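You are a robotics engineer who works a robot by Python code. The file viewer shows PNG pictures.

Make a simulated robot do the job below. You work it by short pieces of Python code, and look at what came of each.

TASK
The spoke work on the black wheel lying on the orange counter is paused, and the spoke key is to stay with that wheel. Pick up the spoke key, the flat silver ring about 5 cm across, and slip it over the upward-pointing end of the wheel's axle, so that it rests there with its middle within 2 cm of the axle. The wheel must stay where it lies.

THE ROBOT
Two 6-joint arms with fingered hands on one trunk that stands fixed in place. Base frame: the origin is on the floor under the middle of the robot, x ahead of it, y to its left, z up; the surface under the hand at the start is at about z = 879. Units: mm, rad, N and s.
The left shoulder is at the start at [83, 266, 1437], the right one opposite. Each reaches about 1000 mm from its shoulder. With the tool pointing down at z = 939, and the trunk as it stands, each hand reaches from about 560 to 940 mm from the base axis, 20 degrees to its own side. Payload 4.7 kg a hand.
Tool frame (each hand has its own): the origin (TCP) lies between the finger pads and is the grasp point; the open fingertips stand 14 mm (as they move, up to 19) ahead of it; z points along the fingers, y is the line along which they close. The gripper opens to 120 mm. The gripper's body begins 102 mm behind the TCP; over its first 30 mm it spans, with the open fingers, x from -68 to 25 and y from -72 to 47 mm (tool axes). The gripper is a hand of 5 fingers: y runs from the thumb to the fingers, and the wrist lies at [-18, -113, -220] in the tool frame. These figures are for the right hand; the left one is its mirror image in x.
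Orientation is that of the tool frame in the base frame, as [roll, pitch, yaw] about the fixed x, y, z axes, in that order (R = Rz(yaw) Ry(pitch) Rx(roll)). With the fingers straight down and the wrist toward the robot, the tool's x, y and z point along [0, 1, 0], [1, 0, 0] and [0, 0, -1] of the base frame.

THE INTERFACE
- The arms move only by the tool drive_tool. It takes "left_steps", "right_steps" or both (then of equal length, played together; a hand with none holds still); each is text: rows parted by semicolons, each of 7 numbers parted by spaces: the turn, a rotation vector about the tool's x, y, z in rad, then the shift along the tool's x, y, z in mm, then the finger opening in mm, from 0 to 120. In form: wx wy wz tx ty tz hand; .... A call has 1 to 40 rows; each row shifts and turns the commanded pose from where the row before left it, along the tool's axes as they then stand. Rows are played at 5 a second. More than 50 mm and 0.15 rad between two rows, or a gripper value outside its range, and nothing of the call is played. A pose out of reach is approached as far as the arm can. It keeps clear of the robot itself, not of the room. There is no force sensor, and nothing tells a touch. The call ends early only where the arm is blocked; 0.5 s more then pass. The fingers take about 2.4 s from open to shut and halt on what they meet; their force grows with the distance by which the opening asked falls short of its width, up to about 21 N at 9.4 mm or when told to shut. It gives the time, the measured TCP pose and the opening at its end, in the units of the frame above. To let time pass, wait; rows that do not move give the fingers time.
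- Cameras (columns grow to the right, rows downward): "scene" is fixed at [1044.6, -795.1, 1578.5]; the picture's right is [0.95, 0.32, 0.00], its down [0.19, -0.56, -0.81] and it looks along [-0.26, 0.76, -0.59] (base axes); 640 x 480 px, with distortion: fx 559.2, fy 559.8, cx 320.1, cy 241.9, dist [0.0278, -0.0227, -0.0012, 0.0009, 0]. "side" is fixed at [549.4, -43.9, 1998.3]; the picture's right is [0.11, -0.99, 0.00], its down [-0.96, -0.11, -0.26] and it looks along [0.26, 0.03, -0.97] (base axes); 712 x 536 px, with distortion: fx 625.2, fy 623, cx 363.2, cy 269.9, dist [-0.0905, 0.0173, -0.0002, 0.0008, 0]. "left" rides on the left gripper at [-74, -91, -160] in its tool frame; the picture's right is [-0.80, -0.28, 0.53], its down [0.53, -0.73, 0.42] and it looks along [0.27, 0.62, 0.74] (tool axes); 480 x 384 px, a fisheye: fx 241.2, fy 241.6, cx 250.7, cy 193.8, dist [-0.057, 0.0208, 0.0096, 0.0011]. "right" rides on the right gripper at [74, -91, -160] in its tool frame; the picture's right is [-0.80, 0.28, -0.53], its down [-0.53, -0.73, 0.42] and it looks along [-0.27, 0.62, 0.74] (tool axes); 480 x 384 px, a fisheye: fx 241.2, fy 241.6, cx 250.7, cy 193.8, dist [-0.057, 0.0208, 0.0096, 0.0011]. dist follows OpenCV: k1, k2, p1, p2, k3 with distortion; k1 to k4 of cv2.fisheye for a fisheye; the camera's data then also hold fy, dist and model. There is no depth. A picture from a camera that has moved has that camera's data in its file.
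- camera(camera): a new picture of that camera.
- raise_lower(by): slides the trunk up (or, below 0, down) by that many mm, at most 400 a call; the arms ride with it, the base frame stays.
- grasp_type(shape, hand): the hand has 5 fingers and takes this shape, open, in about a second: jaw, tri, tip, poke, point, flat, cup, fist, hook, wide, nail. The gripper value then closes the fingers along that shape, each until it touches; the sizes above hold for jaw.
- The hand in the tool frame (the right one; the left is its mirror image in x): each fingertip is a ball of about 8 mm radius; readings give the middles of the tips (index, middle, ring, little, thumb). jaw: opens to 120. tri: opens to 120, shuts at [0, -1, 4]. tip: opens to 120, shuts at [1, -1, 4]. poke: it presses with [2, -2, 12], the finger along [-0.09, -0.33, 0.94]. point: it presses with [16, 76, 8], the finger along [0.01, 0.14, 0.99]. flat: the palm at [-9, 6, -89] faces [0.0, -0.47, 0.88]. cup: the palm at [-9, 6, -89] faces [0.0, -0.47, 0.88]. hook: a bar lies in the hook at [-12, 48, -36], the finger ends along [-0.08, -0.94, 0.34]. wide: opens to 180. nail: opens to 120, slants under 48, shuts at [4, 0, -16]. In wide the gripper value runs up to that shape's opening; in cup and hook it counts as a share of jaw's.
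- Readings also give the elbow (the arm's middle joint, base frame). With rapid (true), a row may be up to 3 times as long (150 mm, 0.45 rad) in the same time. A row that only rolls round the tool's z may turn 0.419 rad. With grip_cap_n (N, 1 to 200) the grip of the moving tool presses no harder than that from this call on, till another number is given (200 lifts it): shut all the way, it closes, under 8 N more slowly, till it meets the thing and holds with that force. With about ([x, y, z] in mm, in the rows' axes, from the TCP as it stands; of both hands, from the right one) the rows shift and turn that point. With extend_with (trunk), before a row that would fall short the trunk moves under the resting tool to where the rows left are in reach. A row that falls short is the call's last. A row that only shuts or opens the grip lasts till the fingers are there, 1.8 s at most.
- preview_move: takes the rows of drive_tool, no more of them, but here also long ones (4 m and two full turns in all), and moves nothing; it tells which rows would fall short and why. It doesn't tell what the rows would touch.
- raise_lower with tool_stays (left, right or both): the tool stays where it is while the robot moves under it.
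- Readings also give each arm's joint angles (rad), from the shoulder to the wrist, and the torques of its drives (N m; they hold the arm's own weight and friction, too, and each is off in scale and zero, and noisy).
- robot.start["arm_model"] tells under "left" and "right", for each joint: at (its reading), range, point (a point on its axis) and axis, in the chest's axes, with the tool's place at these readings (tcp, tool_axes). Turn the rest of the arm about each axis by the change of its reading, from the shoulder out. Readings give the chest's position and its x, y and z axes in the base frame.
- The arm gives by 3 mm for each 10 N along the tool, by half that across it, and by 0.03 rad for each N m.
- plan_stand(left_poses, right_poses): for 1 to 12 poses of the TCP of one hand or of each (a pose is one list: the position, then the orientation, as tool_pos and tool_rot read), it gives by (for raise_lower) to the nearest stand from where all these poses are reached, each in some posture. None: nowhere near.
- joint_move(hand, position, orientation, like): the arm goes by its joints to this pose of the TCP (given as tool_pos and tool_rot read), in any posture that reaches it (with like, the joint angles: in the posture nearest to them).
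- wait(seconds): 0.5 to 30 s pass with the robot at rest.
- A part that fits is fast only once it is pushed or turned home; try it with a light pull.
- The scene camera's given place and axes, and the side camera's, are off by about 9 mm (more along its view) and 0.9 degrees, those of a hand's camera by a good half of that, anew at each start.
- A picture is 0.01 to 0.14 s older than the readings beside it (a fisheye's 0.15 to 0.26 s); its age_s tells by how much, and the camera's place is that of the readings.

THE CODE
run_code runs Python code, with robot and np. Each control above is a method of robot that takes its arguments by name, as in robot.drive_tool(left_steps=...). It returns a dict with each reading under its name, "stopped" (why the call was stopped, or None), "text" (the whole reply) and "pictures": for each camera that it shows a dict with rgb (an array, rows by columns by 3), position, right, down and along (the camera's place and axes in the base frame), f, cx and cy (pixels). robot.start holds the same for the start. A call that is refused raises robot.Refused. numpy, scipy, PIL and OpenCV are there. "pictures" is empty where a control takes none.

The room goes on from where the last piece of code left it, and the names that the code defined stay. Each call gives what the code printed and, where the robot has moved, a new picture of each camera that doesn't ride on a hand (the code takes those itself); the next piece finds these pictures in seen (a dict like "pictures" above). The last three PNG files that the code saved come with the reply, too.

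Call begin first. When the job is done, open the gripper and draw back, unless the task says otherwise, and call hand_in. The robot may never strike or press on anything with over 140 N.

Request:
begin()

```text
The code runs in /workdir/runs/start0.
clock: 0.0
left_tool_pos: [653.1, 303.6, 1177.7]
left_tool_rot: [3.141, 0.0, 1.57]
left_opening: 119.6
left_shape: jaw
left_fingertips: [[-7.2, 67.6, 4.1], [13.6, 67.8, 4.7], [33.6, 68.7, 0.2], [51.0, 67.0, -21.3], [-0.5, -68.3, 2.8]]
left_joint angles: [0.62, 0.438, 0.0, 2.049, 0.408, -1.963, 0.356]
left_joint torques: [23.97, 10.78, -0.89, 4.46, -0.17, 0.89, -0.16]
left_elbow: [355.3, 417.9, 1144.4]
right_tool_pos: [661.7, -256.7, 1178.6]
right_tool_rot: [-3.139, 0.001, 1.571]
right_opening: 119.7
right_shape: jaw
right_fingertips: [[6.5, 68.1, 4.2], [-13.8, 68.1, 4.8], [-32.7, 68.6, 0.1], [-51.0, 66.9, -22.1], [0.0, -69.4, 2.4]]
right_joint angles: [0.66, 0.291, 0.0, 2.033, 0.253, -2.011, 0.295]
right_joint torques: [23.23, 5.9, 2.37, 5.07, -0.44, 1.45, -0.05]
right_elbow: [372.6, -356.7, 1134.9]
trunk travel left (down, up): [-910.0, 30.0]
chest position: [6.0, 0.5, 1433.6]
chest axes: [[1.0, 0.0, -0.0045], [0.0, 1.0, -0.0003], [0.0045, 0.0003, 1.0]]
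at 0 s; pictures: scene, side
```

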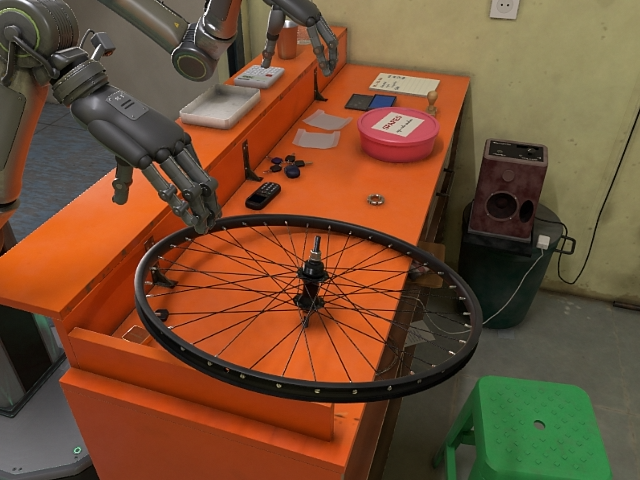

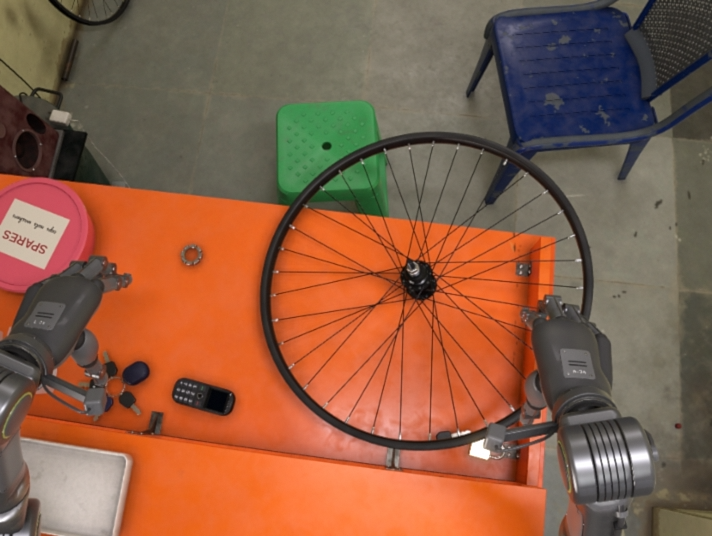

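```python
import numpy as np, cv2
from PIL import Image
print(robot.start.keys())
print(robot.start['text'] if 'text' in robot.start else '')
print(robot.start['arm_model'])
P=robot.start['pictures']
for k,v in P.items(): print(k,{a:b for a,b in v.items() if a!='rgb'})
def crop(p,x0,y0,x1,y1,s,name):
    im=Image.fromarray(p['rgb'] if isinstance(p,dict) else p).crop((x0,y0,x1,y1)).resize(((x1-x0)*s,(y1-y0)*s),Image.BICUBIC)
    if name: im.save(name)
    return im
a=crop(P['scene'],345,175,405,225,10,None); b=crop(P['side'],162,230,222,280,10,None)
c=crop(P['scene'],280,225,340,335,6,None); d=crop(P['side'],388,245,448,305,10,None)
W=Image.new('RGB',(1200,1160)); W.paste(a,(0,0)); W.paste(b,(600,0)); W.paste(c,(0,500)); W.paste(d,(600,500)); W.save('z.png')
for h in ['left','right']:
    r=robot.camera(camera=h); p=r['pictures'][h]; print({a:b for a,b in p.items() if a!='rgb'}); Image.fromarray(p['rgb']).resize((960,768),Image.BICUBIC).save(h+'.png')
```

```text
dict_keys(['stopped', 'text', 'clock', 'left_tool_pos', 'left_tool_rot', 'left_opening', 'left_shape', 'left_fingertips', 'left_joint angles', 'left_joint torques', 'left_elbow', 'right_tool_pos', 'right_tool_rot', 'right_opening', 'right_shape', 'right_fingertips', 'right_joint angles', 'right_joint torques', 'right_elbow', 'trunk travel left (down, up)', 'chest position', 'chest axes', 'pictures', 'arm_model'])
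clock: 0.0
left_tool_pos: [653.1, 303.6, 1177.7]
left_tool_rot: [3.141, 0.0, 1.57]
left_opening: 119.6
left_shape: jaw
left_fingertips: [[-7.2, 67.6, 4.1], [13.6, 67.8, 4.7], [33.6, 68.7, 0.2], [51.0, 67.0, -21.3], [-0.5, -68.3, 2.8]]
left_joint angles: [0.62, 0.438, 0.0, 2.049, 0.408, -1.963, 0.356]
left_joint torques: [23.97, 10.78, -0.89, 4.46, -0.17, 0.89, -0.16]
left_elbow: [355.3, 417.9, 1144.4]
right_tool_pos: [661.7, -256.7, 1178.6]
right_tool_rot: [-3.139, 0.001, 1.571]
right_opening: 119.7
right_shape: jaw
right_fingertips: [[6.5, 68.1, 4.2], [-13.8, 68.1, 4.8], [-32.7, 68.6, 0.1], [-51.0, 66.9, -22.1], [0.0, -69.4, 2.4]]
right_joint angles: [0.66, 0.291, 0.0, 2.033, 0.253, -2.011, 0.295]
right_joint torques: [23.23, 5.9, 2.37, 5.07, -0.44, 1.45, -0.05]
right_elbow: [372.6, -356.7, 1134.9]
trunk travel left (down, up): [-910.0, 30.0]
chest position: [6.0, 0.5, 1433.6]
chest axes: [[1.0, 0.0, -0.0045], [0.0, 1.0, -0.0003], [0.0045, 0.0003, 1.0]]
{'left': {'at': [0.62046, 0.4379, 0.0, 2.04814, 0.40753, -1.96367, 0.35605], 'range': [[-1.15192, 2.96706], [-0.40143, 2.56563], [0.0, 0.0], [0.03491, 2.51327], [-2.86234, 2.86234], [-2.00713, 2.00713], [-3.00197, 3.00197]], 'point': [[63.5, 190.9, 0.7], [76.5, 265.2, 4.7], [150.7, 312.6, -88.3], [350.0, 417.5, -287.4], [426.2, 391.9, -213.3], [526.9, 320.4, -29.2], [560.4, 320.4, -72.9]], 'axis': [[0.0013, -0.9553, -0.2958], [0.8111, -0.172, 0.5591], [0.0, 0.0, 0.0], [0.0817, -0.9131, -0.3994], [-0.4543, 0.3226, -0.8304], [-0.2766, -0.9371, -0.2127], [-0.6084, -0.0006, 0.7937]], 'slides': [False, False, False, False, False, False, False], 'tcp': [642.1, 302.7, -248.6], 'tool_axes': [[0.0, 1.0, 0.0007], [1.0, 0.0, 0.0082], [0.0082, 0.0007, -1.0]]}, 'right': {'at': [0.66043, 0.29182, 0.0, 2.03418, 0.25342, -2.01062, 0.29461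], 'range': [[-1.15192, 2.96706], [-0.40143, 2.56563], [0.0, 0.0], [0.03491, 2.51327], [-2.86234, 2.86234], [-2.00713, 2.00713], [-3.00197, 3.00197]], 'point': [[63.5, -191.7, 0.6], [77.2, -265.8, 5.1], [156.2, -294.7, -91.5], [366.1, -356.2, -297.8], [440.0, -332.7, -220.9], [535.0, -274.4, -29.2], [568.5, -274.5, -72.9]], 'axis': [[-0.0013, -0.9554, 0.2953], [-0.7871, -0.1811, -0.5897], [0.0, 0.0, 0.0], [0.0037, -0.9573, 0.2891], [0.4284, 0.2628, 0.8645], [0.2302, -0.957, 0.1768], [0.6083, -0.0004, -0.7937]], 'slides': [False, False, False, False, False, False, False], 'tcp': [650.2, -256.7, -248.6], 'tool_axes': [[0.0003, 1.0, -0.0002], [1.0, -0.0003, 0.0081], [0.0081, -0.0002, -1.0]]}}
scene {'position': array([1044.6, -795.1, 1578.5]), 'right': array([0.9477, 0.3192, 0.    ]), 'down': array([ 0.1891, -0.5614, -0.8056]), 'along': array([-0.2571,  0.7635, -0.5924]), 'f': 559.2, 'cx': 320.1, 'cy': 241.9, 'fy': 559.8, 'dist': array([ 0.0278, -0.0227, -0.0012,  0.0009,  0.    ]), 'model': 'radial', 'age_s': 0.099}
right {'position': array([ 570.8, -182.4, 1338.3]), 'right': array([ 0.28  , -0.8035,  0.5253]), 'down': array([-0.7335, -0.5321, -0.423 ]), 'along': array([ 0.6194, -0.2668, -0.7383]), 'f': 241.2, 'cx': 250.7, 'cy': 193.8, 'fy': 241.6, 'dist': array([-0.057 ,  0.0208,  0.0096,  0.0011]), 'model': 'fisheye', 'age_s': 0.174}
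left {'position': array([ 561.6,  230.3, 1338.6]), 'right': array([-0.2804, -0.8037, -0.5248]), 'down': array([-0.7331,  0.5323, -0.4235]), 'along': array([ 0.6197,  0.266 , -0.7384]), 'f': 241.2, 'cx': 250.7, 'cy': 193.8, 'fy': 241.6, 'dist': array([-0.057 ,  0.0208,  0.0096,  0.0011]), 'model': 'fisheye', 'age_s': 0.19}
side {'position': array([ 549.4,  -43.9, 1998.3]), 'right': array([ 0.1096, -0.994 ,  0.    ]), 'down': array([-0.9603, -0.1059, -0.2582]), 'along': array([ 0.2567,  0.0283, -0.9661]), 'f': 625.2, 'cx': 363.2, 'cy': 269.9, 'fy': 623.0, 'dist': array([-0.0905,  0.0173, -0.0002,  0.0008,  0.    ]), 'model': 'radial', 'age_s': 0.093}
{'position': array([ 561.6,  230.3, 1338.6]), 'right': array([-0.2804, -0.8037, -0.5248]), 'down': array([-0.7331,  0.5323, -0.4235]), 'along': array([ 0.6197,  0.266 , -0.7384]), 'f': 241.2, 'cx': 250.7, 'cy': 193.8, 'fy': 241.6, 'dist': array([-0.057 ,  0.0208,  0.0096,  0.0011]), 'model': 'fisheye', 'age_s': 0.19}
{'position': array([ 570.8, -182.4, 1338.3]), 'right': array([ 0.28  , -0.8035,  0.5253]), 'down': array([-0.7335, -0.5321, -0.423 ]), 'along': array([ 0.6194, -0.2668, -0.7383]), 'f': 241.2, 'cx': 250.7, 'cy': 193.8, 'fy': 241.6, 'dist': array([-0.057 ,  0.0208,  0.0096,  0.0011]), 'model': 'fisheye', 'age_s': 0.174}
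at 0 s; pictures: z.png, left.png, right.png
```

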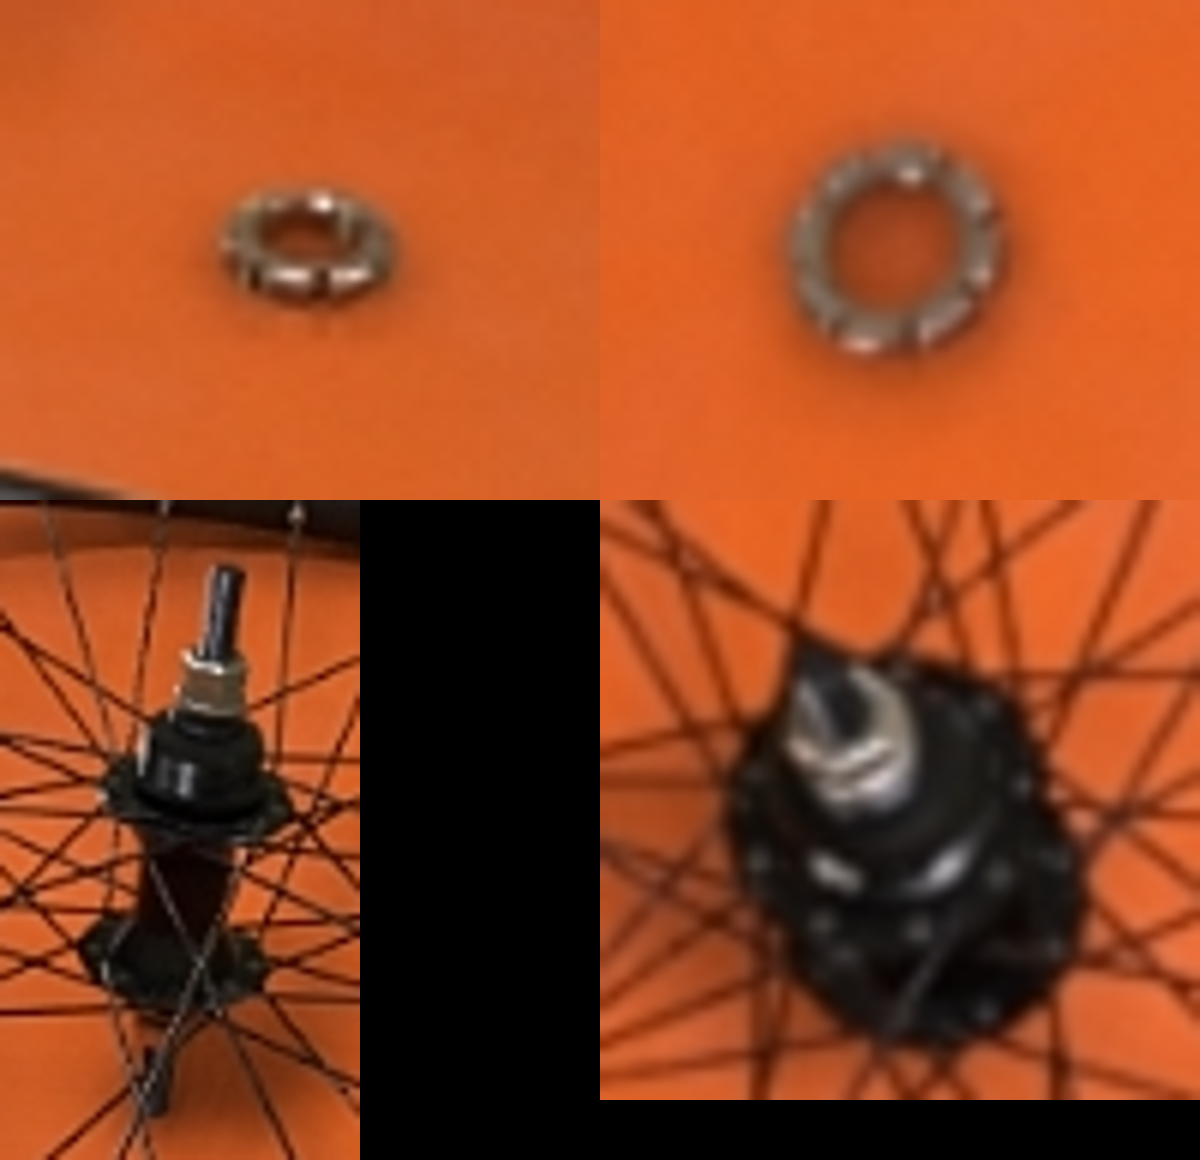

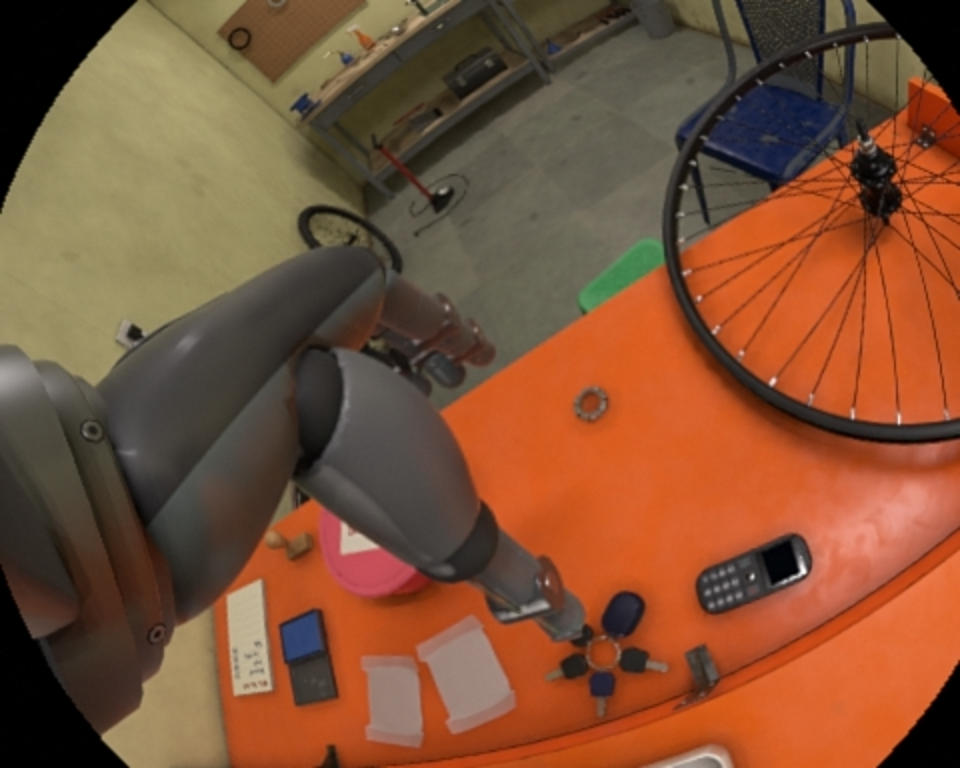

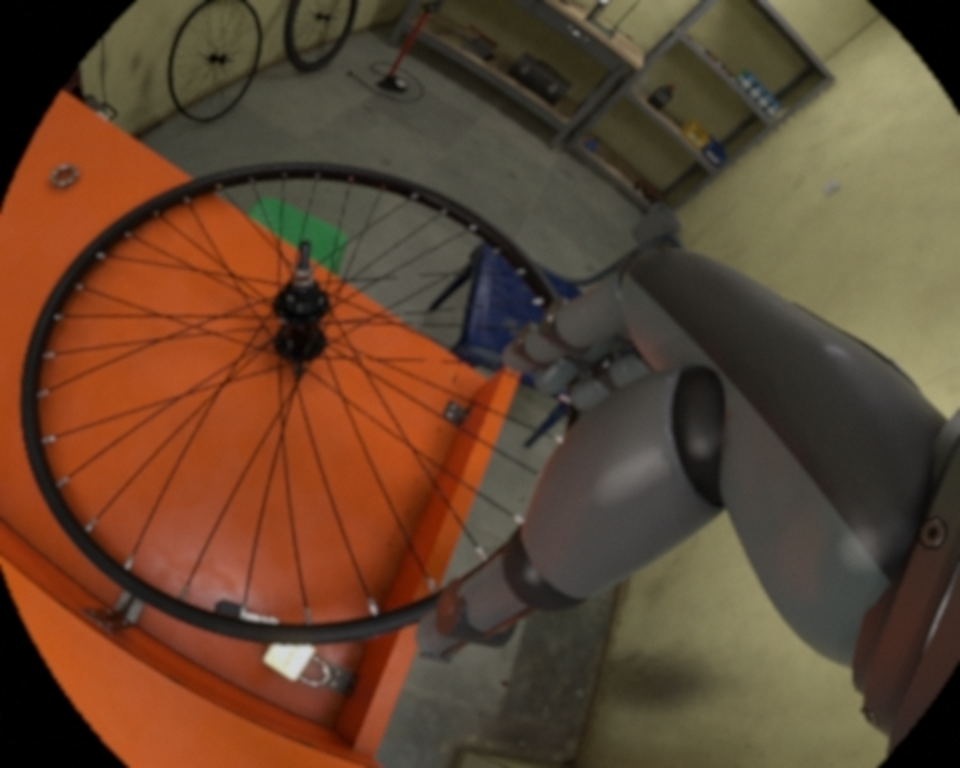

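```python
from scipy.spatial.transform import Rotation as Rot
from scipy.optimize import least_squares
def Kof(p): return np.array([[p['f'],0,p['cx']],[0,p['fy'],p['cy']],[0,0,1.]])
def Rc(p): return np.array([p['right'],p['down'],p['along']]).T
def ray(p,u,v):
    pt=np.array([[[u,v]]],float)
    if p['model']=='fisheye': n=cv2.fisheye.undistortPoints(pt,Kof(p),np.array(p['dist']).reshape(4,1))[0,0]
    else: n=cv2.undistortPoints(pt,Kof(p),np.array(p['dist']))[0,0]
    d=Rc(p)@np.array([n[0],n[1],1]); return np.array(p['position'],float),d/np.linalg.norm(d)
def proj(p,X):
    X=np.atleast_2d(np.array(X,float)); c=(X-p['position'])@Rc(p)
    if p['model']=='fisheye':
        r=np.hypot(c[:,0],c[:,1]); th=np.arctan2(r,c[:,2]); k=p['dist']
        td=th*(1+k[0]*th**2+k[1]*th**4+k[2]*th**6+k[3]*th**8)
        return np.c_[p['f']*td*c[:,0]/r+p['cx'],p['fy']*td*c[:,1]/r+p['cy']]
    return cv2.projectPoints(c,np.zeros(3),np.zeros(3),Kof(p),np.array(p['dist']))[0][:,0]
def tri(rs):
    A=np.zeros((3,3));b=np.zeros(3)
    for o,d in rs:
        M=np.eye(3)-np.outer(d,d);A+=M;b+=M@o
    X=np.linalg.solve(A,b)
    return X,[round(float(np.linalg.norm(np.cross(X-o,d))),1) for o,d in rs]
def onz(p,u,v,z):
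    o,d=ray(p,u,v); return o+d*(z-o[2])/d[2]
np.set_printoptions(precision=2,suppress=True)
ring=[ray(P['scene'],375.4,199.0),ray(P['side'],191.2,254.2),ray(P['left'],295.2,201.7),ray(P['right'],32,88)]
print(tri(ring),tri(ring[:2]),tri(ring[2:]))
ax=[ray(P['scene'],317.6,236.5),ray(P['side'],409.0,259.5),ray(P['left'],429.5,60.5),ray(P['right'],152,121.5)]
print(tri(ax),tri(ax[:2]),tri(ax[2:]))
ax0=[ray(P['scene'],305.3,327),ray(P['left'],443,112),ray(P['right'],149.5,188)]
print(tri(ax0))
for z in (879,885,890):
    print(z,[onz(P[c],*uv,z) for c,uv in [('scene',(375.4,199)),('side',(191.2,254.2)),('left',(295.2,201.7))]])
    print(np.linalg.norm(onz(P['side'],180.5,254.2,z)-onz(P['side'],202,254.2,z)),np.linalg.norm(onz(P['side'],184.6,254.2,z)-onz(P['side'],197.5,254.2,z)))
a=crop(P['left'],275,182,315,222,15,None); b=crop(P['left'],410,50,470,120,10,None); c=crop(P['right'],120,110,180,200,8,None)
W=Image.new('RGB',(1700,720)); W.paste(a,(0,0)); W.paste(b,(600,0)); W.paste(c,(1200,0)); W.save('z.png')
```

```text
(array([829.94, 296.2 , 901.38]), [19.5, 11.1, 9.2, 3.6]) (array([824.94, 302.1 , 892.25]), [14.3, 14.3]) (array([838.36, 298.87, 898.3 ]), [3.6, 3.6])
(array([ 820.19,  -89.02, 1052.44]), [17.9, 6.0, 10.3, 1.8]) (array([ 815.42,  -91.53, 1049.51]), [11.9, 11.9]) (array([ 828.36,  -86.47, 1050.61]), [3.3, 3.3])
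(array([ 810.21, -134.58,  885.96]), [15.4, 13.3, 3.5])
879 [array([810.07, 309.41, 879.  ]), array([841.82, 313.67, 879.  ]), array([854.96, 302.33, 879.  ])]
41.010454340368824 24.60705490753725
885 [array([812.08, 299.93, 885.  ]), array([840.25, 311.75, 885.  ]), array([851.13, 301.39, 885.  ])]
40.79061808016856 24.475148957885462
890 [array([813.76, 292.04, 890.  ]), array([838.94, 310.15, 890.  ]), array([847.94, 300.6 , 890.  ])]
40.60742119666826 24.36522733317567
at 0 s; pictures: z.png
```

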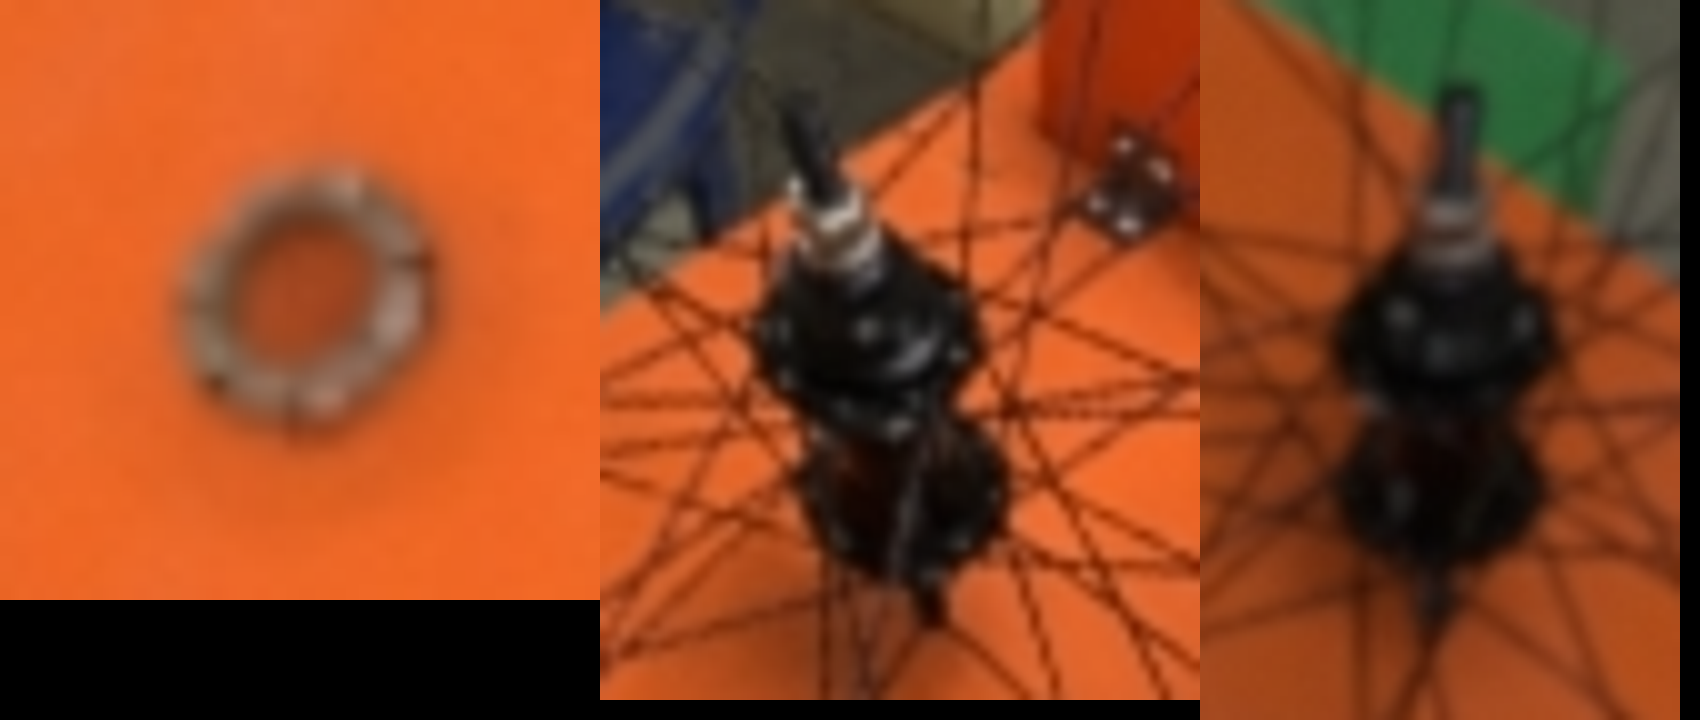

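```python
Image.fromarray(P['scene']['rgb']).resize((1600,1200),Image.BICUBIC).save('scene.png')
Image.fromarray(P['side']['rgb']).resize((1602,1206),Image.BICUBIC).save('side.png')
# tray corner, shelf
print('tray corner',tri([ray(P['scene'],228,121),ray(P['side'],130,456),ray(P['left'],361,374)]))
print('phone',tri([ray(P['scene'],263,194),ray(P['side'],204,396),ray(P['left'],377,286)]))
def R_of(rpy): return Rot.from_euler('xyz',rpy).as_matrix()
def rpy_of(R): return list(Rot.from_matrix(R).as_euler('xyz'))
R0=np.array([[0,1,0],[1,0,0],[0,0,-1.]]).T
def Rz(a): return Rot.from_euler('z',a,degrees=True).as_matrix()
for yaw in (0,-15,-30):
    R=Rz(yaw)@R0
    print(yaw,robot.plan_stand(left_poses=[[840,305,890]+rpy_of(R)])['text'])
    Rt=Rot.from_euler('x',-13,degrees=True).as_matrix()@R
    print(yaw,Rt[:,2],robot.plan_stand(left_poses=[[825,-88,1070]+rpy_of(Rt),[822,-98,1010]+rpy_of(Rt)])['text'])
```

```text
tray corner (array([ 475.61,  291.21, 1035.99]), [20.5, 9.9, 16.5])
phone (array([582.  , 229.27, 901.38]), [22.1, 9.2, 16.9])
0 by: -300.0
0 [ 0.   -0.22 -0.97] by: -200.0
-15 by: -300.0
-15 [ 0.   -0.22 -0.97] by: -200.0
-30 by: -300.0
-30 [ 0.   -0.22 -0.97] by: -200.0
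at 0 s; pictures: scene, side, scene.png, side.png
```

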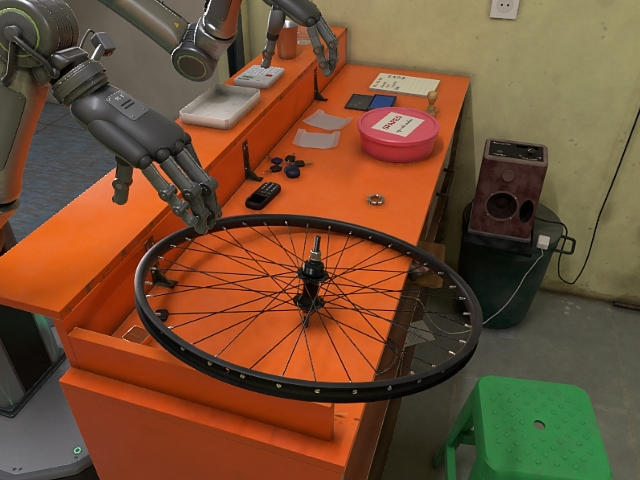

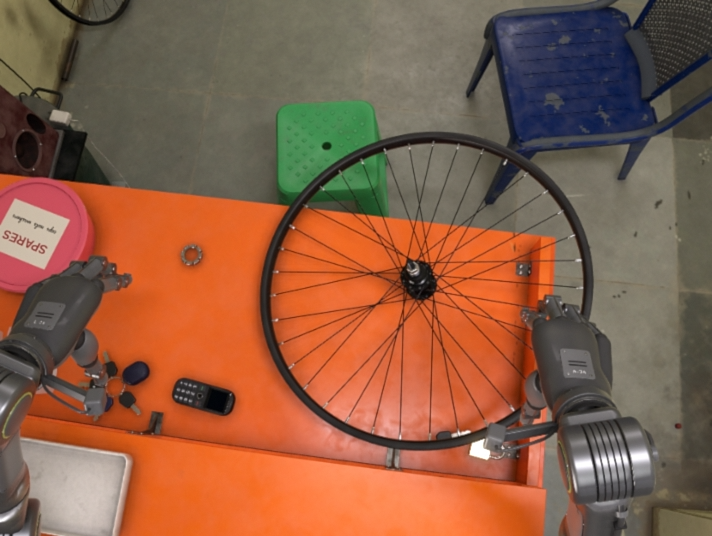

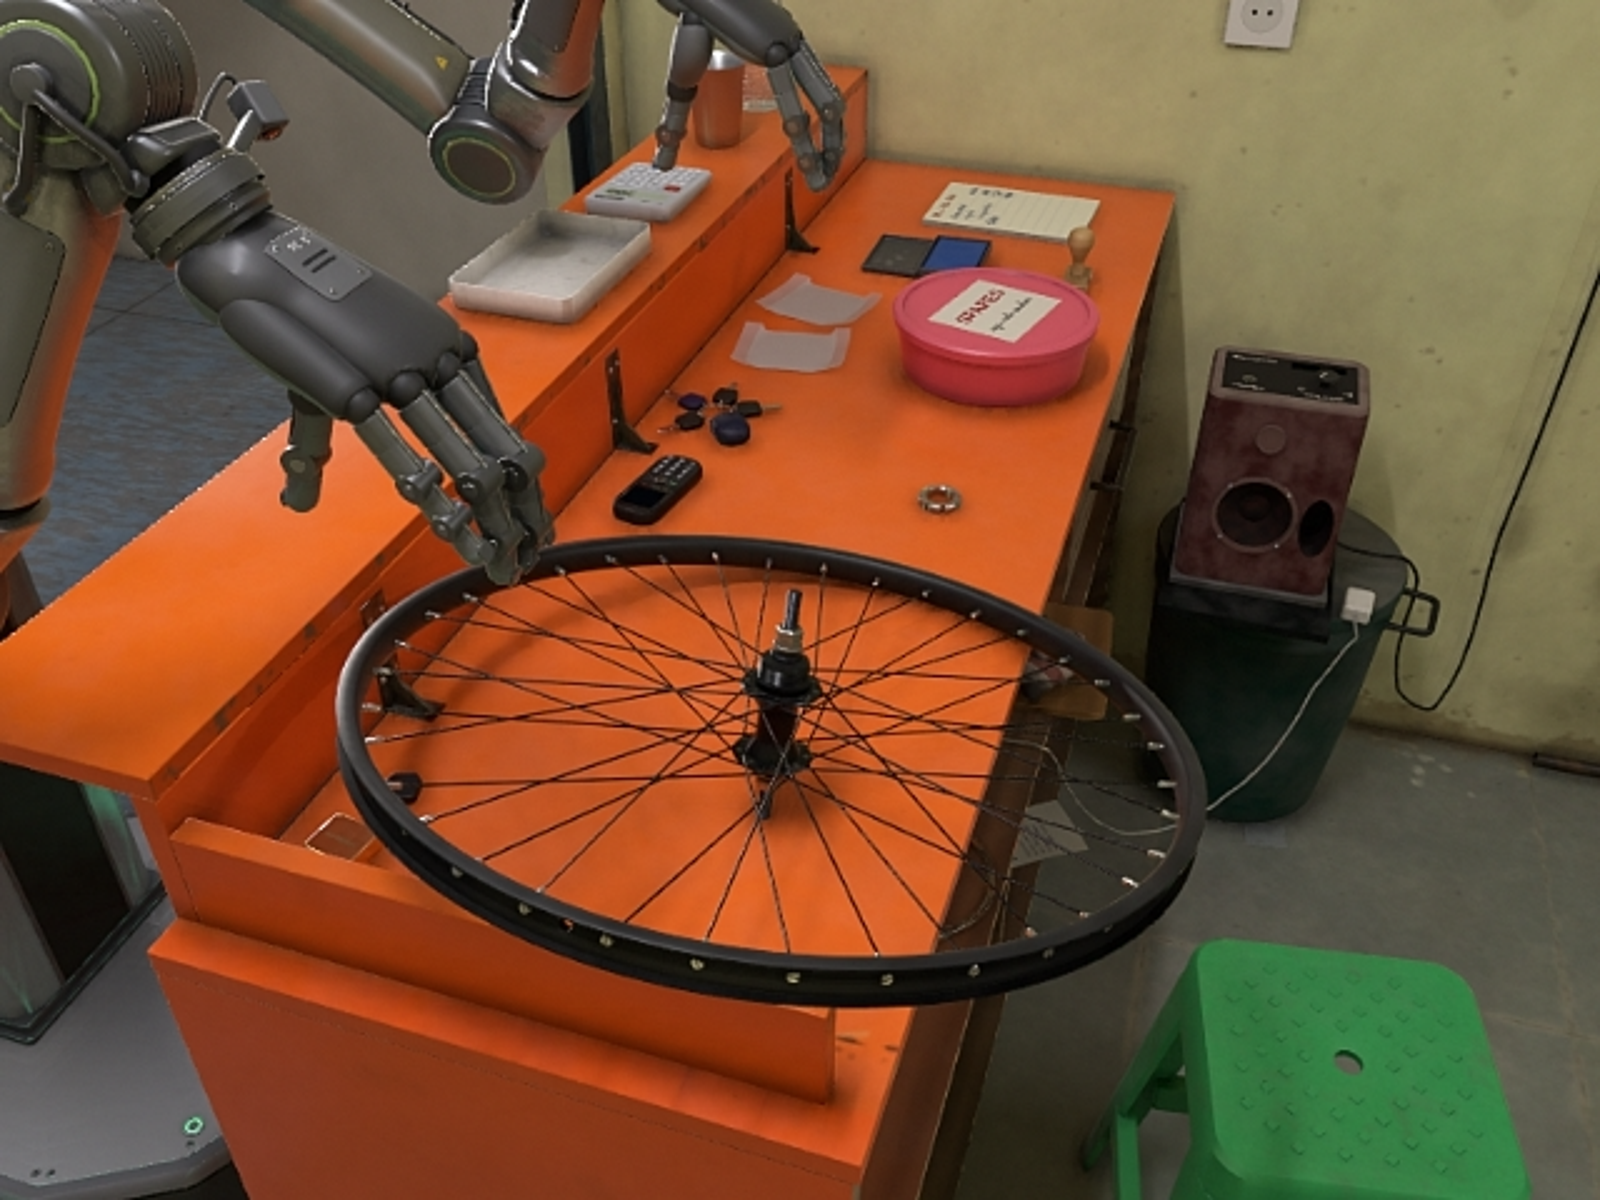

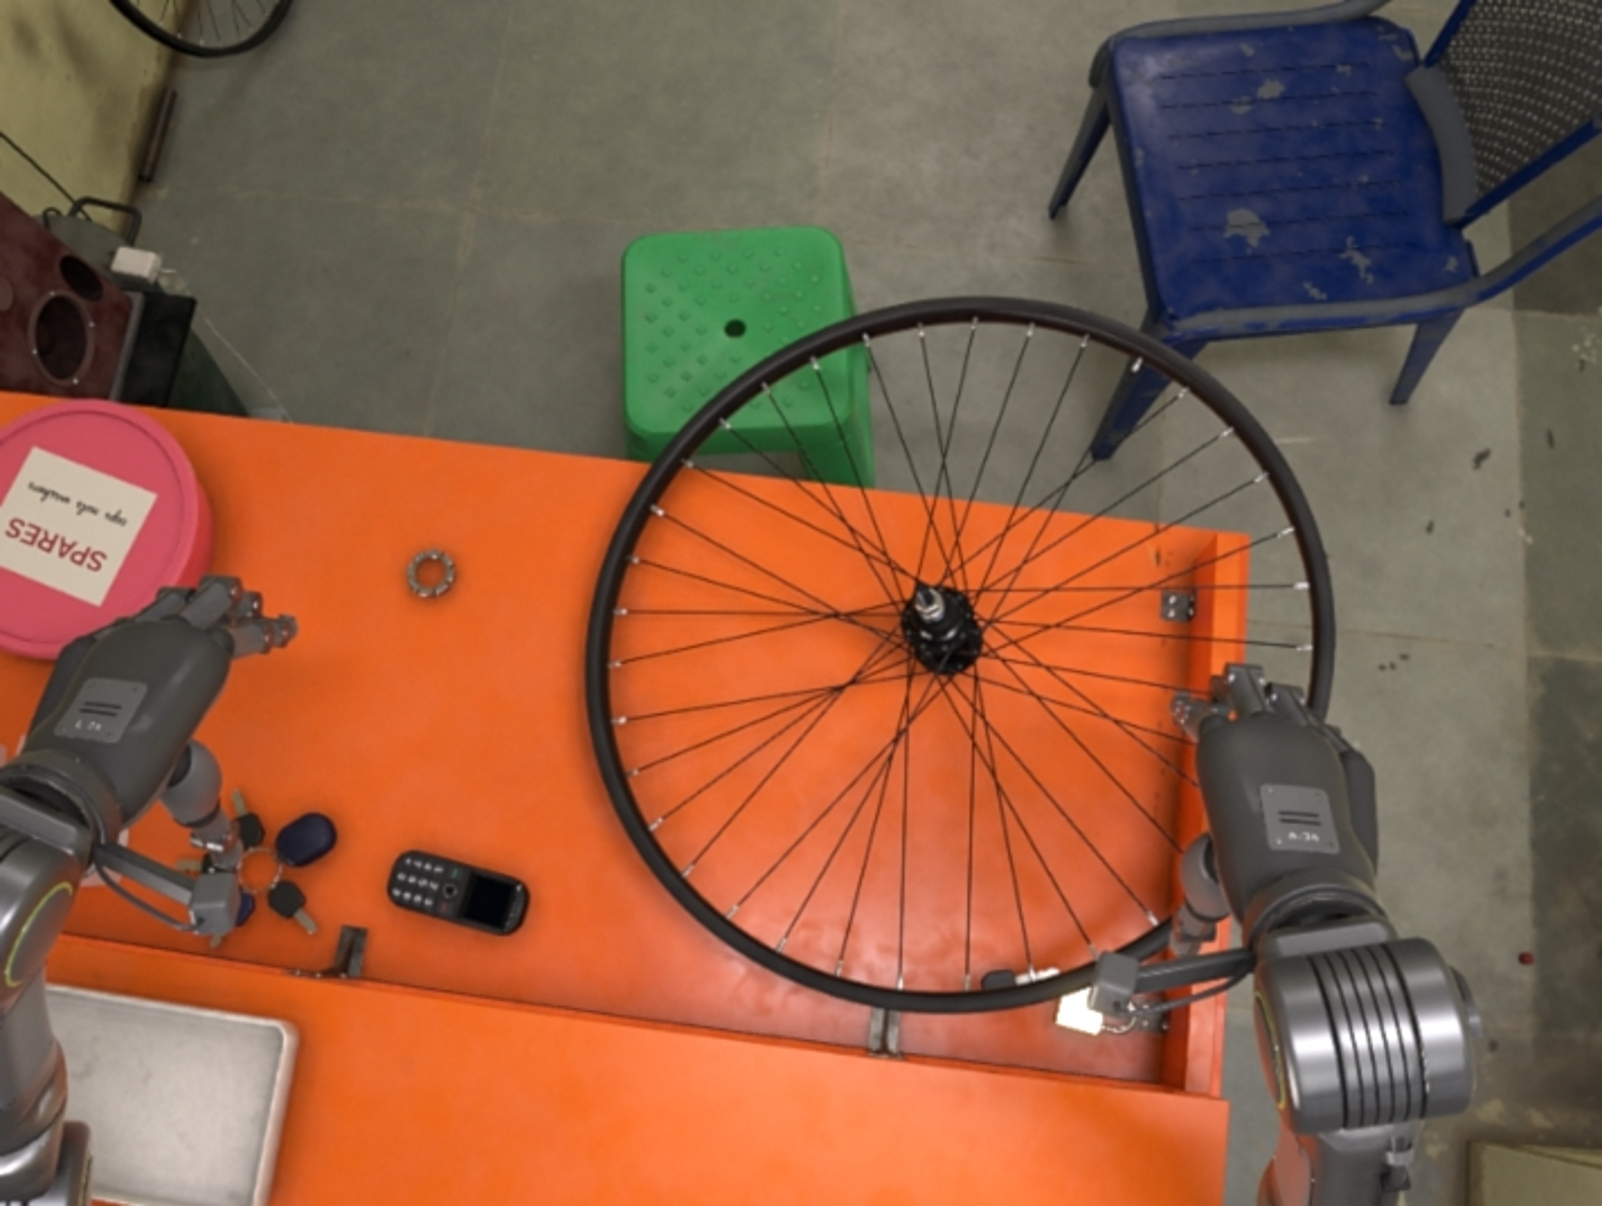

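```python
AM=robot.start['arm_model']
def fk(h,q,chest,axes):
    m=AM[h]; T=np.eye(4); pts=[]
    for i in range(7):
        a=np.array(m['axis'][i]); p=np.array(m['point'][i])
        pts.append(T[:3,:3]@p+T[:3,3])
        if np.linalg.norm(a)<.5: continue
        R=Rot.from_rotvec(a/np.linalg.norm(a)*(q[i]-m['at'][i])).as_matrix()
        M=np.eye(4);M[:3,:3]=R;M[:3,3]=p-R@p;T=T@M
    C=np.array(axes).T
    return C@(T[:3,:3]@np.array(m['tcp'])+T[:3,3])+chest, C@T[:3,:3]@np.array(m['tool_axes']).T, np.array([C@p+chest for p in pts])
CH=np.array(robot.start['chest position']); CA=robot.start['chest axes']
def ik(h,p,R,dz=0,q0=None):
    m=AM[h]; idx=[0,1,3,4,5,6]; q0=np.array(m['at'] if q0 is None else q0)
    lo=np.array(m['range'])[idx,0]; hi=np.array(m['range'])[idx,1]
    def f(x):
        q=q0.copy();q[idx]=x;a,b,_=fk(h,q,CH+[0,0,dz],CA)
        return np.r_[a-p,200*Rot.from_matrix(b.T@R).as_rotvec()]
    s=least_squares(f,np.clip(q0[idx],lo+1e-3,hi-1e-3),bounds=(lo,hi))
    q=q0.copy();q[idx]=s.x
    return q,np.linalg.norm(s.fun),fk(h,q,CH+[0,0,dz],CA)[2][3]
print(fk('left',AM['left']['at'],CH,CA)[0])
for dz in (0,-50,-100):
  for yaw in (0,-20,-30):
    R=Rz(yaw)@R0; Rt=Rot.from_euler('x',-13,degrees=True).as_matrix()@R
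    Rt=Rot.from_euler('x',-13,degrees=True).as_matrix()@R
    print(dz,yaw,'pick',*ik('left',np.array([840,305,890]),R,dz))
    print('    place flat',*ik('left',np.array([825,-90,1030]),R,dz))
    print('    place tilt',*ik('left',np.array([825,-90,1030]),Rt,dz))
S={'last':robot.start}
def pose(h,r=None):
    r=r or S['last']; return np.array(r[h+'_tool_pos'],float),R_of(r[h+'_tool_rot'])
def rows_to(p0,Ra,p1,Rb,op,step=25,ang=0.08,nmin=1):
    w=Rot.from_matrix(Ra.T@Rb).as_rotvec(); d=np.array(p1,float)-p0
    n=int(max(nmin,np.ceil(np.linalg.norm(d)/step),np.ceil(np.linalg.norm(w)/ang)))
    rows=[];R=Ra.copy()
    for i in range(n):
        rows.append(list(w/n)+list(R.T@d/n)+[op]); R=R@Rot.from_rotvec(w/n).as_matrix()
    return rows
def txt(rows): return '; '.join(' '.join('%.5f'%x for x in r) for r in rows)
p0,Ra=pose('left')
rows=rows_to(p0,Ra,[840,305,1100],R0,120)+rows_to(np.array([840,305,1100.]),R0,[840,305,890],R0,120)
print(robot.preview_move(left_steps=txt(rows))['text'])
```

```text
[ 646.98  303.13 1182.02]
0 0 pick [ 0.76  0.24  0.    0.77  0.23 -0.87  0.04] 1.7698199180757695e-13 [ 402.5   324.49 1158.79]
    place flat [ 1.09 -0.27  0.    0.67 -0.31 -1.12  0.56] 1.3259192493780522e-13 [ 423.75   84.43 1246.69]
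    place tilt [ 0.99 -0.22  0.    0.84 -0.1  -1.09  0.52] 4.70366326013462e-13 [ 414.77  112.72 1211.56]
0 -20 pick [ 0.82  0.29  0.    0.61  0.6  -0.85 -0.52] 1.2399624734587923e-13 [ 421.16  340.   1185.22]
    place flat [ 1.06 -0.22  0.    0.72 -0.04 -1.07  0.11] 5.887710005113165e-13 [ 429.32  107.21 1237.24]
    place tilt [ 0.97 -0.17  0.    0.83  0.19 -1.01  0.08] 3.906671660711479e-11 [ 421.49  135.89 1207.25]
0 -30 pick [ 0.9   0.31  0.    0.42  0.8  -0.84 -0.84] 4.879721018630074e-13 [ 442.66  340.24 1215.89]
    place flat [ 1.08 -0.19  0.    0.69  0.12 -1.05 -0.11] 5.765472554380804e-13 [ 437.31  117.43 1243.07]
    place tilt [ 0.99 -0.14  0.    0.79  0.35 -0.99 -0.16] 4.608582464231831e-13 [ 429.75  146.34 1213.65]
-50 0 pick [ 0.75  0.26  0.    0.94  0.23 -1.03  0.07] 2.784605418274053e-13 [ 399.08  333.6  1107.06]
    place flat [ 1.11 -0.26  0.    0.79 -0.29 -1.25  0.52] 6.629881949214675e-12 [ 427.45   84.15 1203.23]
    place tilt [ 1.02 -0.22  0.    0.94 -0.09 -1.21  0.51] 3.5062264313532563e-13 [ 421.2   112.   1171.27]
-50 -20 pick [ 0.79  0.31  0.    0.82  0.55 -1.01 -0.41] 6.599494470629957e-13 [ 412.4   351.86 1127.82]
    place flat [ 1.09 -0.21  0.    0.83 -0.03 -1.2   0.11] 2.743428925530143e-13 [ 434.2   107.22 1195.34]
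    place tilt [ 1.   -0.16  0.    0.94  0.19 -1.14  0.11] 7.57483852202597e-12 [ 427.71  135.87 1166.2 ]
-50 -30 pick [ 0.84  0.34  0.    0.7   0.71 -1.02 -0.67] 6.025947254491613e-12 [ 425.69  356.03 1146.63]
    place flat [ 1.1  -0.18  0.    0.8   0.12 -1.18 -0.09] 1.359323390559118e-13 [ 441.72  118.04 1200.32]
    place tilt [ 1.01 -0.13  0.    0.9   0.34 -1.11 -0.11] 5.70388655576361e-11 [ 435.03  146.97 1171.27]
-100 0 pick [ 0.76  0.28  0.    1.06  0.24 -1.17  0.09] 4.2024651084343977e-13 [ 402.82  341.44 1063.28]
    place flat [ 1.15 -0.25  0.    0.86 -0.26 -1.35  0.5 ] 6.50414443767298e-13 [ 435.35   83.73 1168.01]
    place tilt [ 1.06 -0.2   0.    1.   -0.07 -1.32  0.52] 1.7676129854146774e-13 [ 431.32  111.64 1137.25]
-100 -20 pick [ 0.8   0.34  0.    0.96  0.54 -1.14 -0.34] 3.466441046647945e-13 [ 413.06  361.17 1081.91]
    place flat [ 1.13 -0.2   0.    0.9  -0.01 -1.3   0.12] 3.797608504205545e-13 [ 442.86  107.17 1160.92]
    place tilt [ 1.04 -0.15  0.    1.01  0.19 -1.24  0.14] 3.470077565692745e-12 [ 437.66  136.02 1131.53]
-100 -30 pick [ 0.83  0.36  0.    0.86  0.68 -1.15 -0.57] 2.629020665807107e-13 [ 423.41  366.45 1097.61]
    place flat [ 1.14 -0.17  0.    0.87  0.13 -1.29 -0.07] 4.799095194931545e-13 [ 449.96  118.35 1165.53]
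    place tilt [ 1.05 -0.12  0.    0.97  0.34 -1.22 -0.06] 4.1842050545443673e-11 [ 444.21  147.5  1135.79]
every row is in reach
left fingertips at the last pose, as now bent (base frame): [[907.0, 298.0, 888.0], [907.0, 318.0, 887.0], [908.0, 338.0, 892.0], [906.0, 356.0, 914.0], [770.0, 305.0, 889.0]]
at 0 s; pictures: scene, side
```

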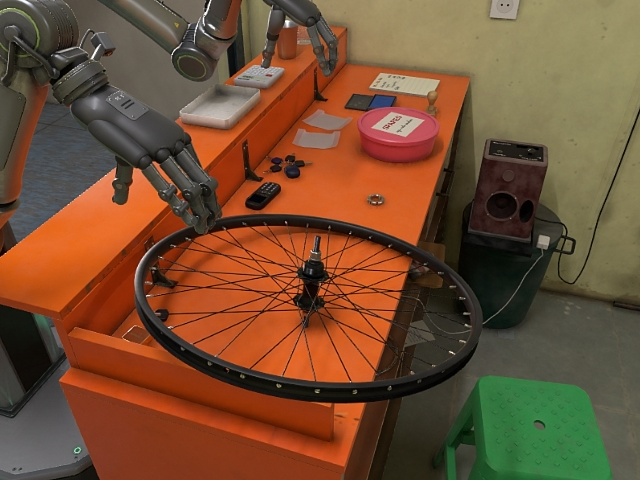

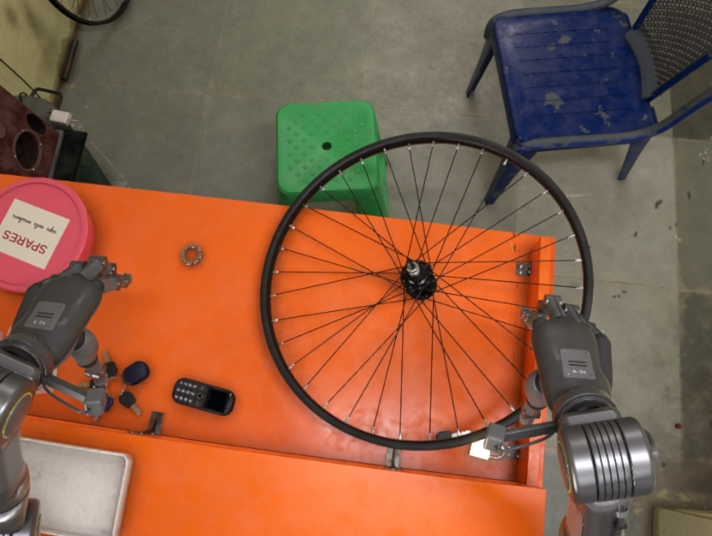

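```python
def go(h,p,R,op,step=25,ang=0.08,nmin=1,**kw):
    p0,Ra=pose(h)
    r=robot.drive_tool(**{h+'_steps':txt(rows_to(p0,Ra,p,R,op,step,ang,nmin))},**kw)
    S['last']=r
    print(h,'stopped',r['stopped'],r[h+'_tool_pos'],r[h+'_tool_rot'],'open',r[h+'_opening'],'elbow',r[h+'_elbow'],'chest',r['chest position'],'t',r['clock'])
    return r
V=[]
def snap(cams=('left',),wait=True):
    if wait: S['last']=robot.wait(seconds=0.5)
    d={'r':S['last']}
    for c in cams: d[c]=robot.camera(camera=c)['pictures'][c]
    V.append(d); return d
V.append({'r':robot.start,**P})
for p,yaw in [([800,20,1160],-10),([820,130,1100],-25),([840,305,1080],0),([780,300,1040],20)]:
    print(ik('left',np.array(p),Rz(yaw)@R0))
for p,yaw in [([800,20,1160],-10),([820,130,1100],-25),([790,300,1060],20),([840,305,1000],0)]:
    r=go('left',p,Rz(yaw)@R0,120)
    if r['stopped']: break
    snap(('left','scene','side','right'))
W=Image.new('RGB',(1920,1536))
for i,d in enumerate(V[1:5]): W.paste(Image.fromarray(d['left']['rgb']).resize((960,768),Image.BICUBIC),((i%2)*960,(i//2)*768))
W.save('z.png')
```

```text
(array([ 0.98, -0.11,  0.  ,  1.3 , -0.05, -1.58,  0.16]), np.float64(2.5766193904552946e-13), array([ 430.95,  158.94, 1209.41]))
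(array([ 0.89,  0.12,  0.  ,  1.24,  0.32, -1.44, -0.17]), np.float64(7.000100345460949e-14), array([ 432.2 ,  261.  , 1188.69]))
(array([ 0.82,  0.32,  0.  ,  1.21,  0.27, -1.37,  0.13]), np.float64(1.159492536188575e-13), array([ 420.16,  353.78, 1188.37]))
(array([ 0.67,  0.22,  0.  ,  1.45, -0.04, -1.51,  0.46]), np.float64(3.617769012025175e-13), array([ 371.52,  325.25, 1127.48]))
left stopped None [797.2, 20.2, 1161.4] [3.14, -0.004, 1.399] open 119.6 elbow [425.1, 157.1, 1202.3] chest [6.5, -1.1, 1432.2] t 4.1
left stopped None [820.6, 128.3, 1099.9] [-3.139, 0.006, 1.133] open 119.6 elbow [432.8, 260.3, 1185.4] chest [6.5, -0.6, 1432.2] t 6.5
left stopped None [790.3, 300.9, 1060.1] [3.136, -0.003, 1.918] open 119.6 elbow [382.3, 327.4, 1136.7] chest [6.5, -0.7, 1432.5] t 10.4
left stopped None [838.8, 306.5, 998.6] [-3.139, 0.002, 1.57] open 119.6 elbow [397.7, 348.3, 1157.0] chest [6.6, -0.5, 1432.9] t 12.7
at 13 s; pictures: scene, side, z.png
```

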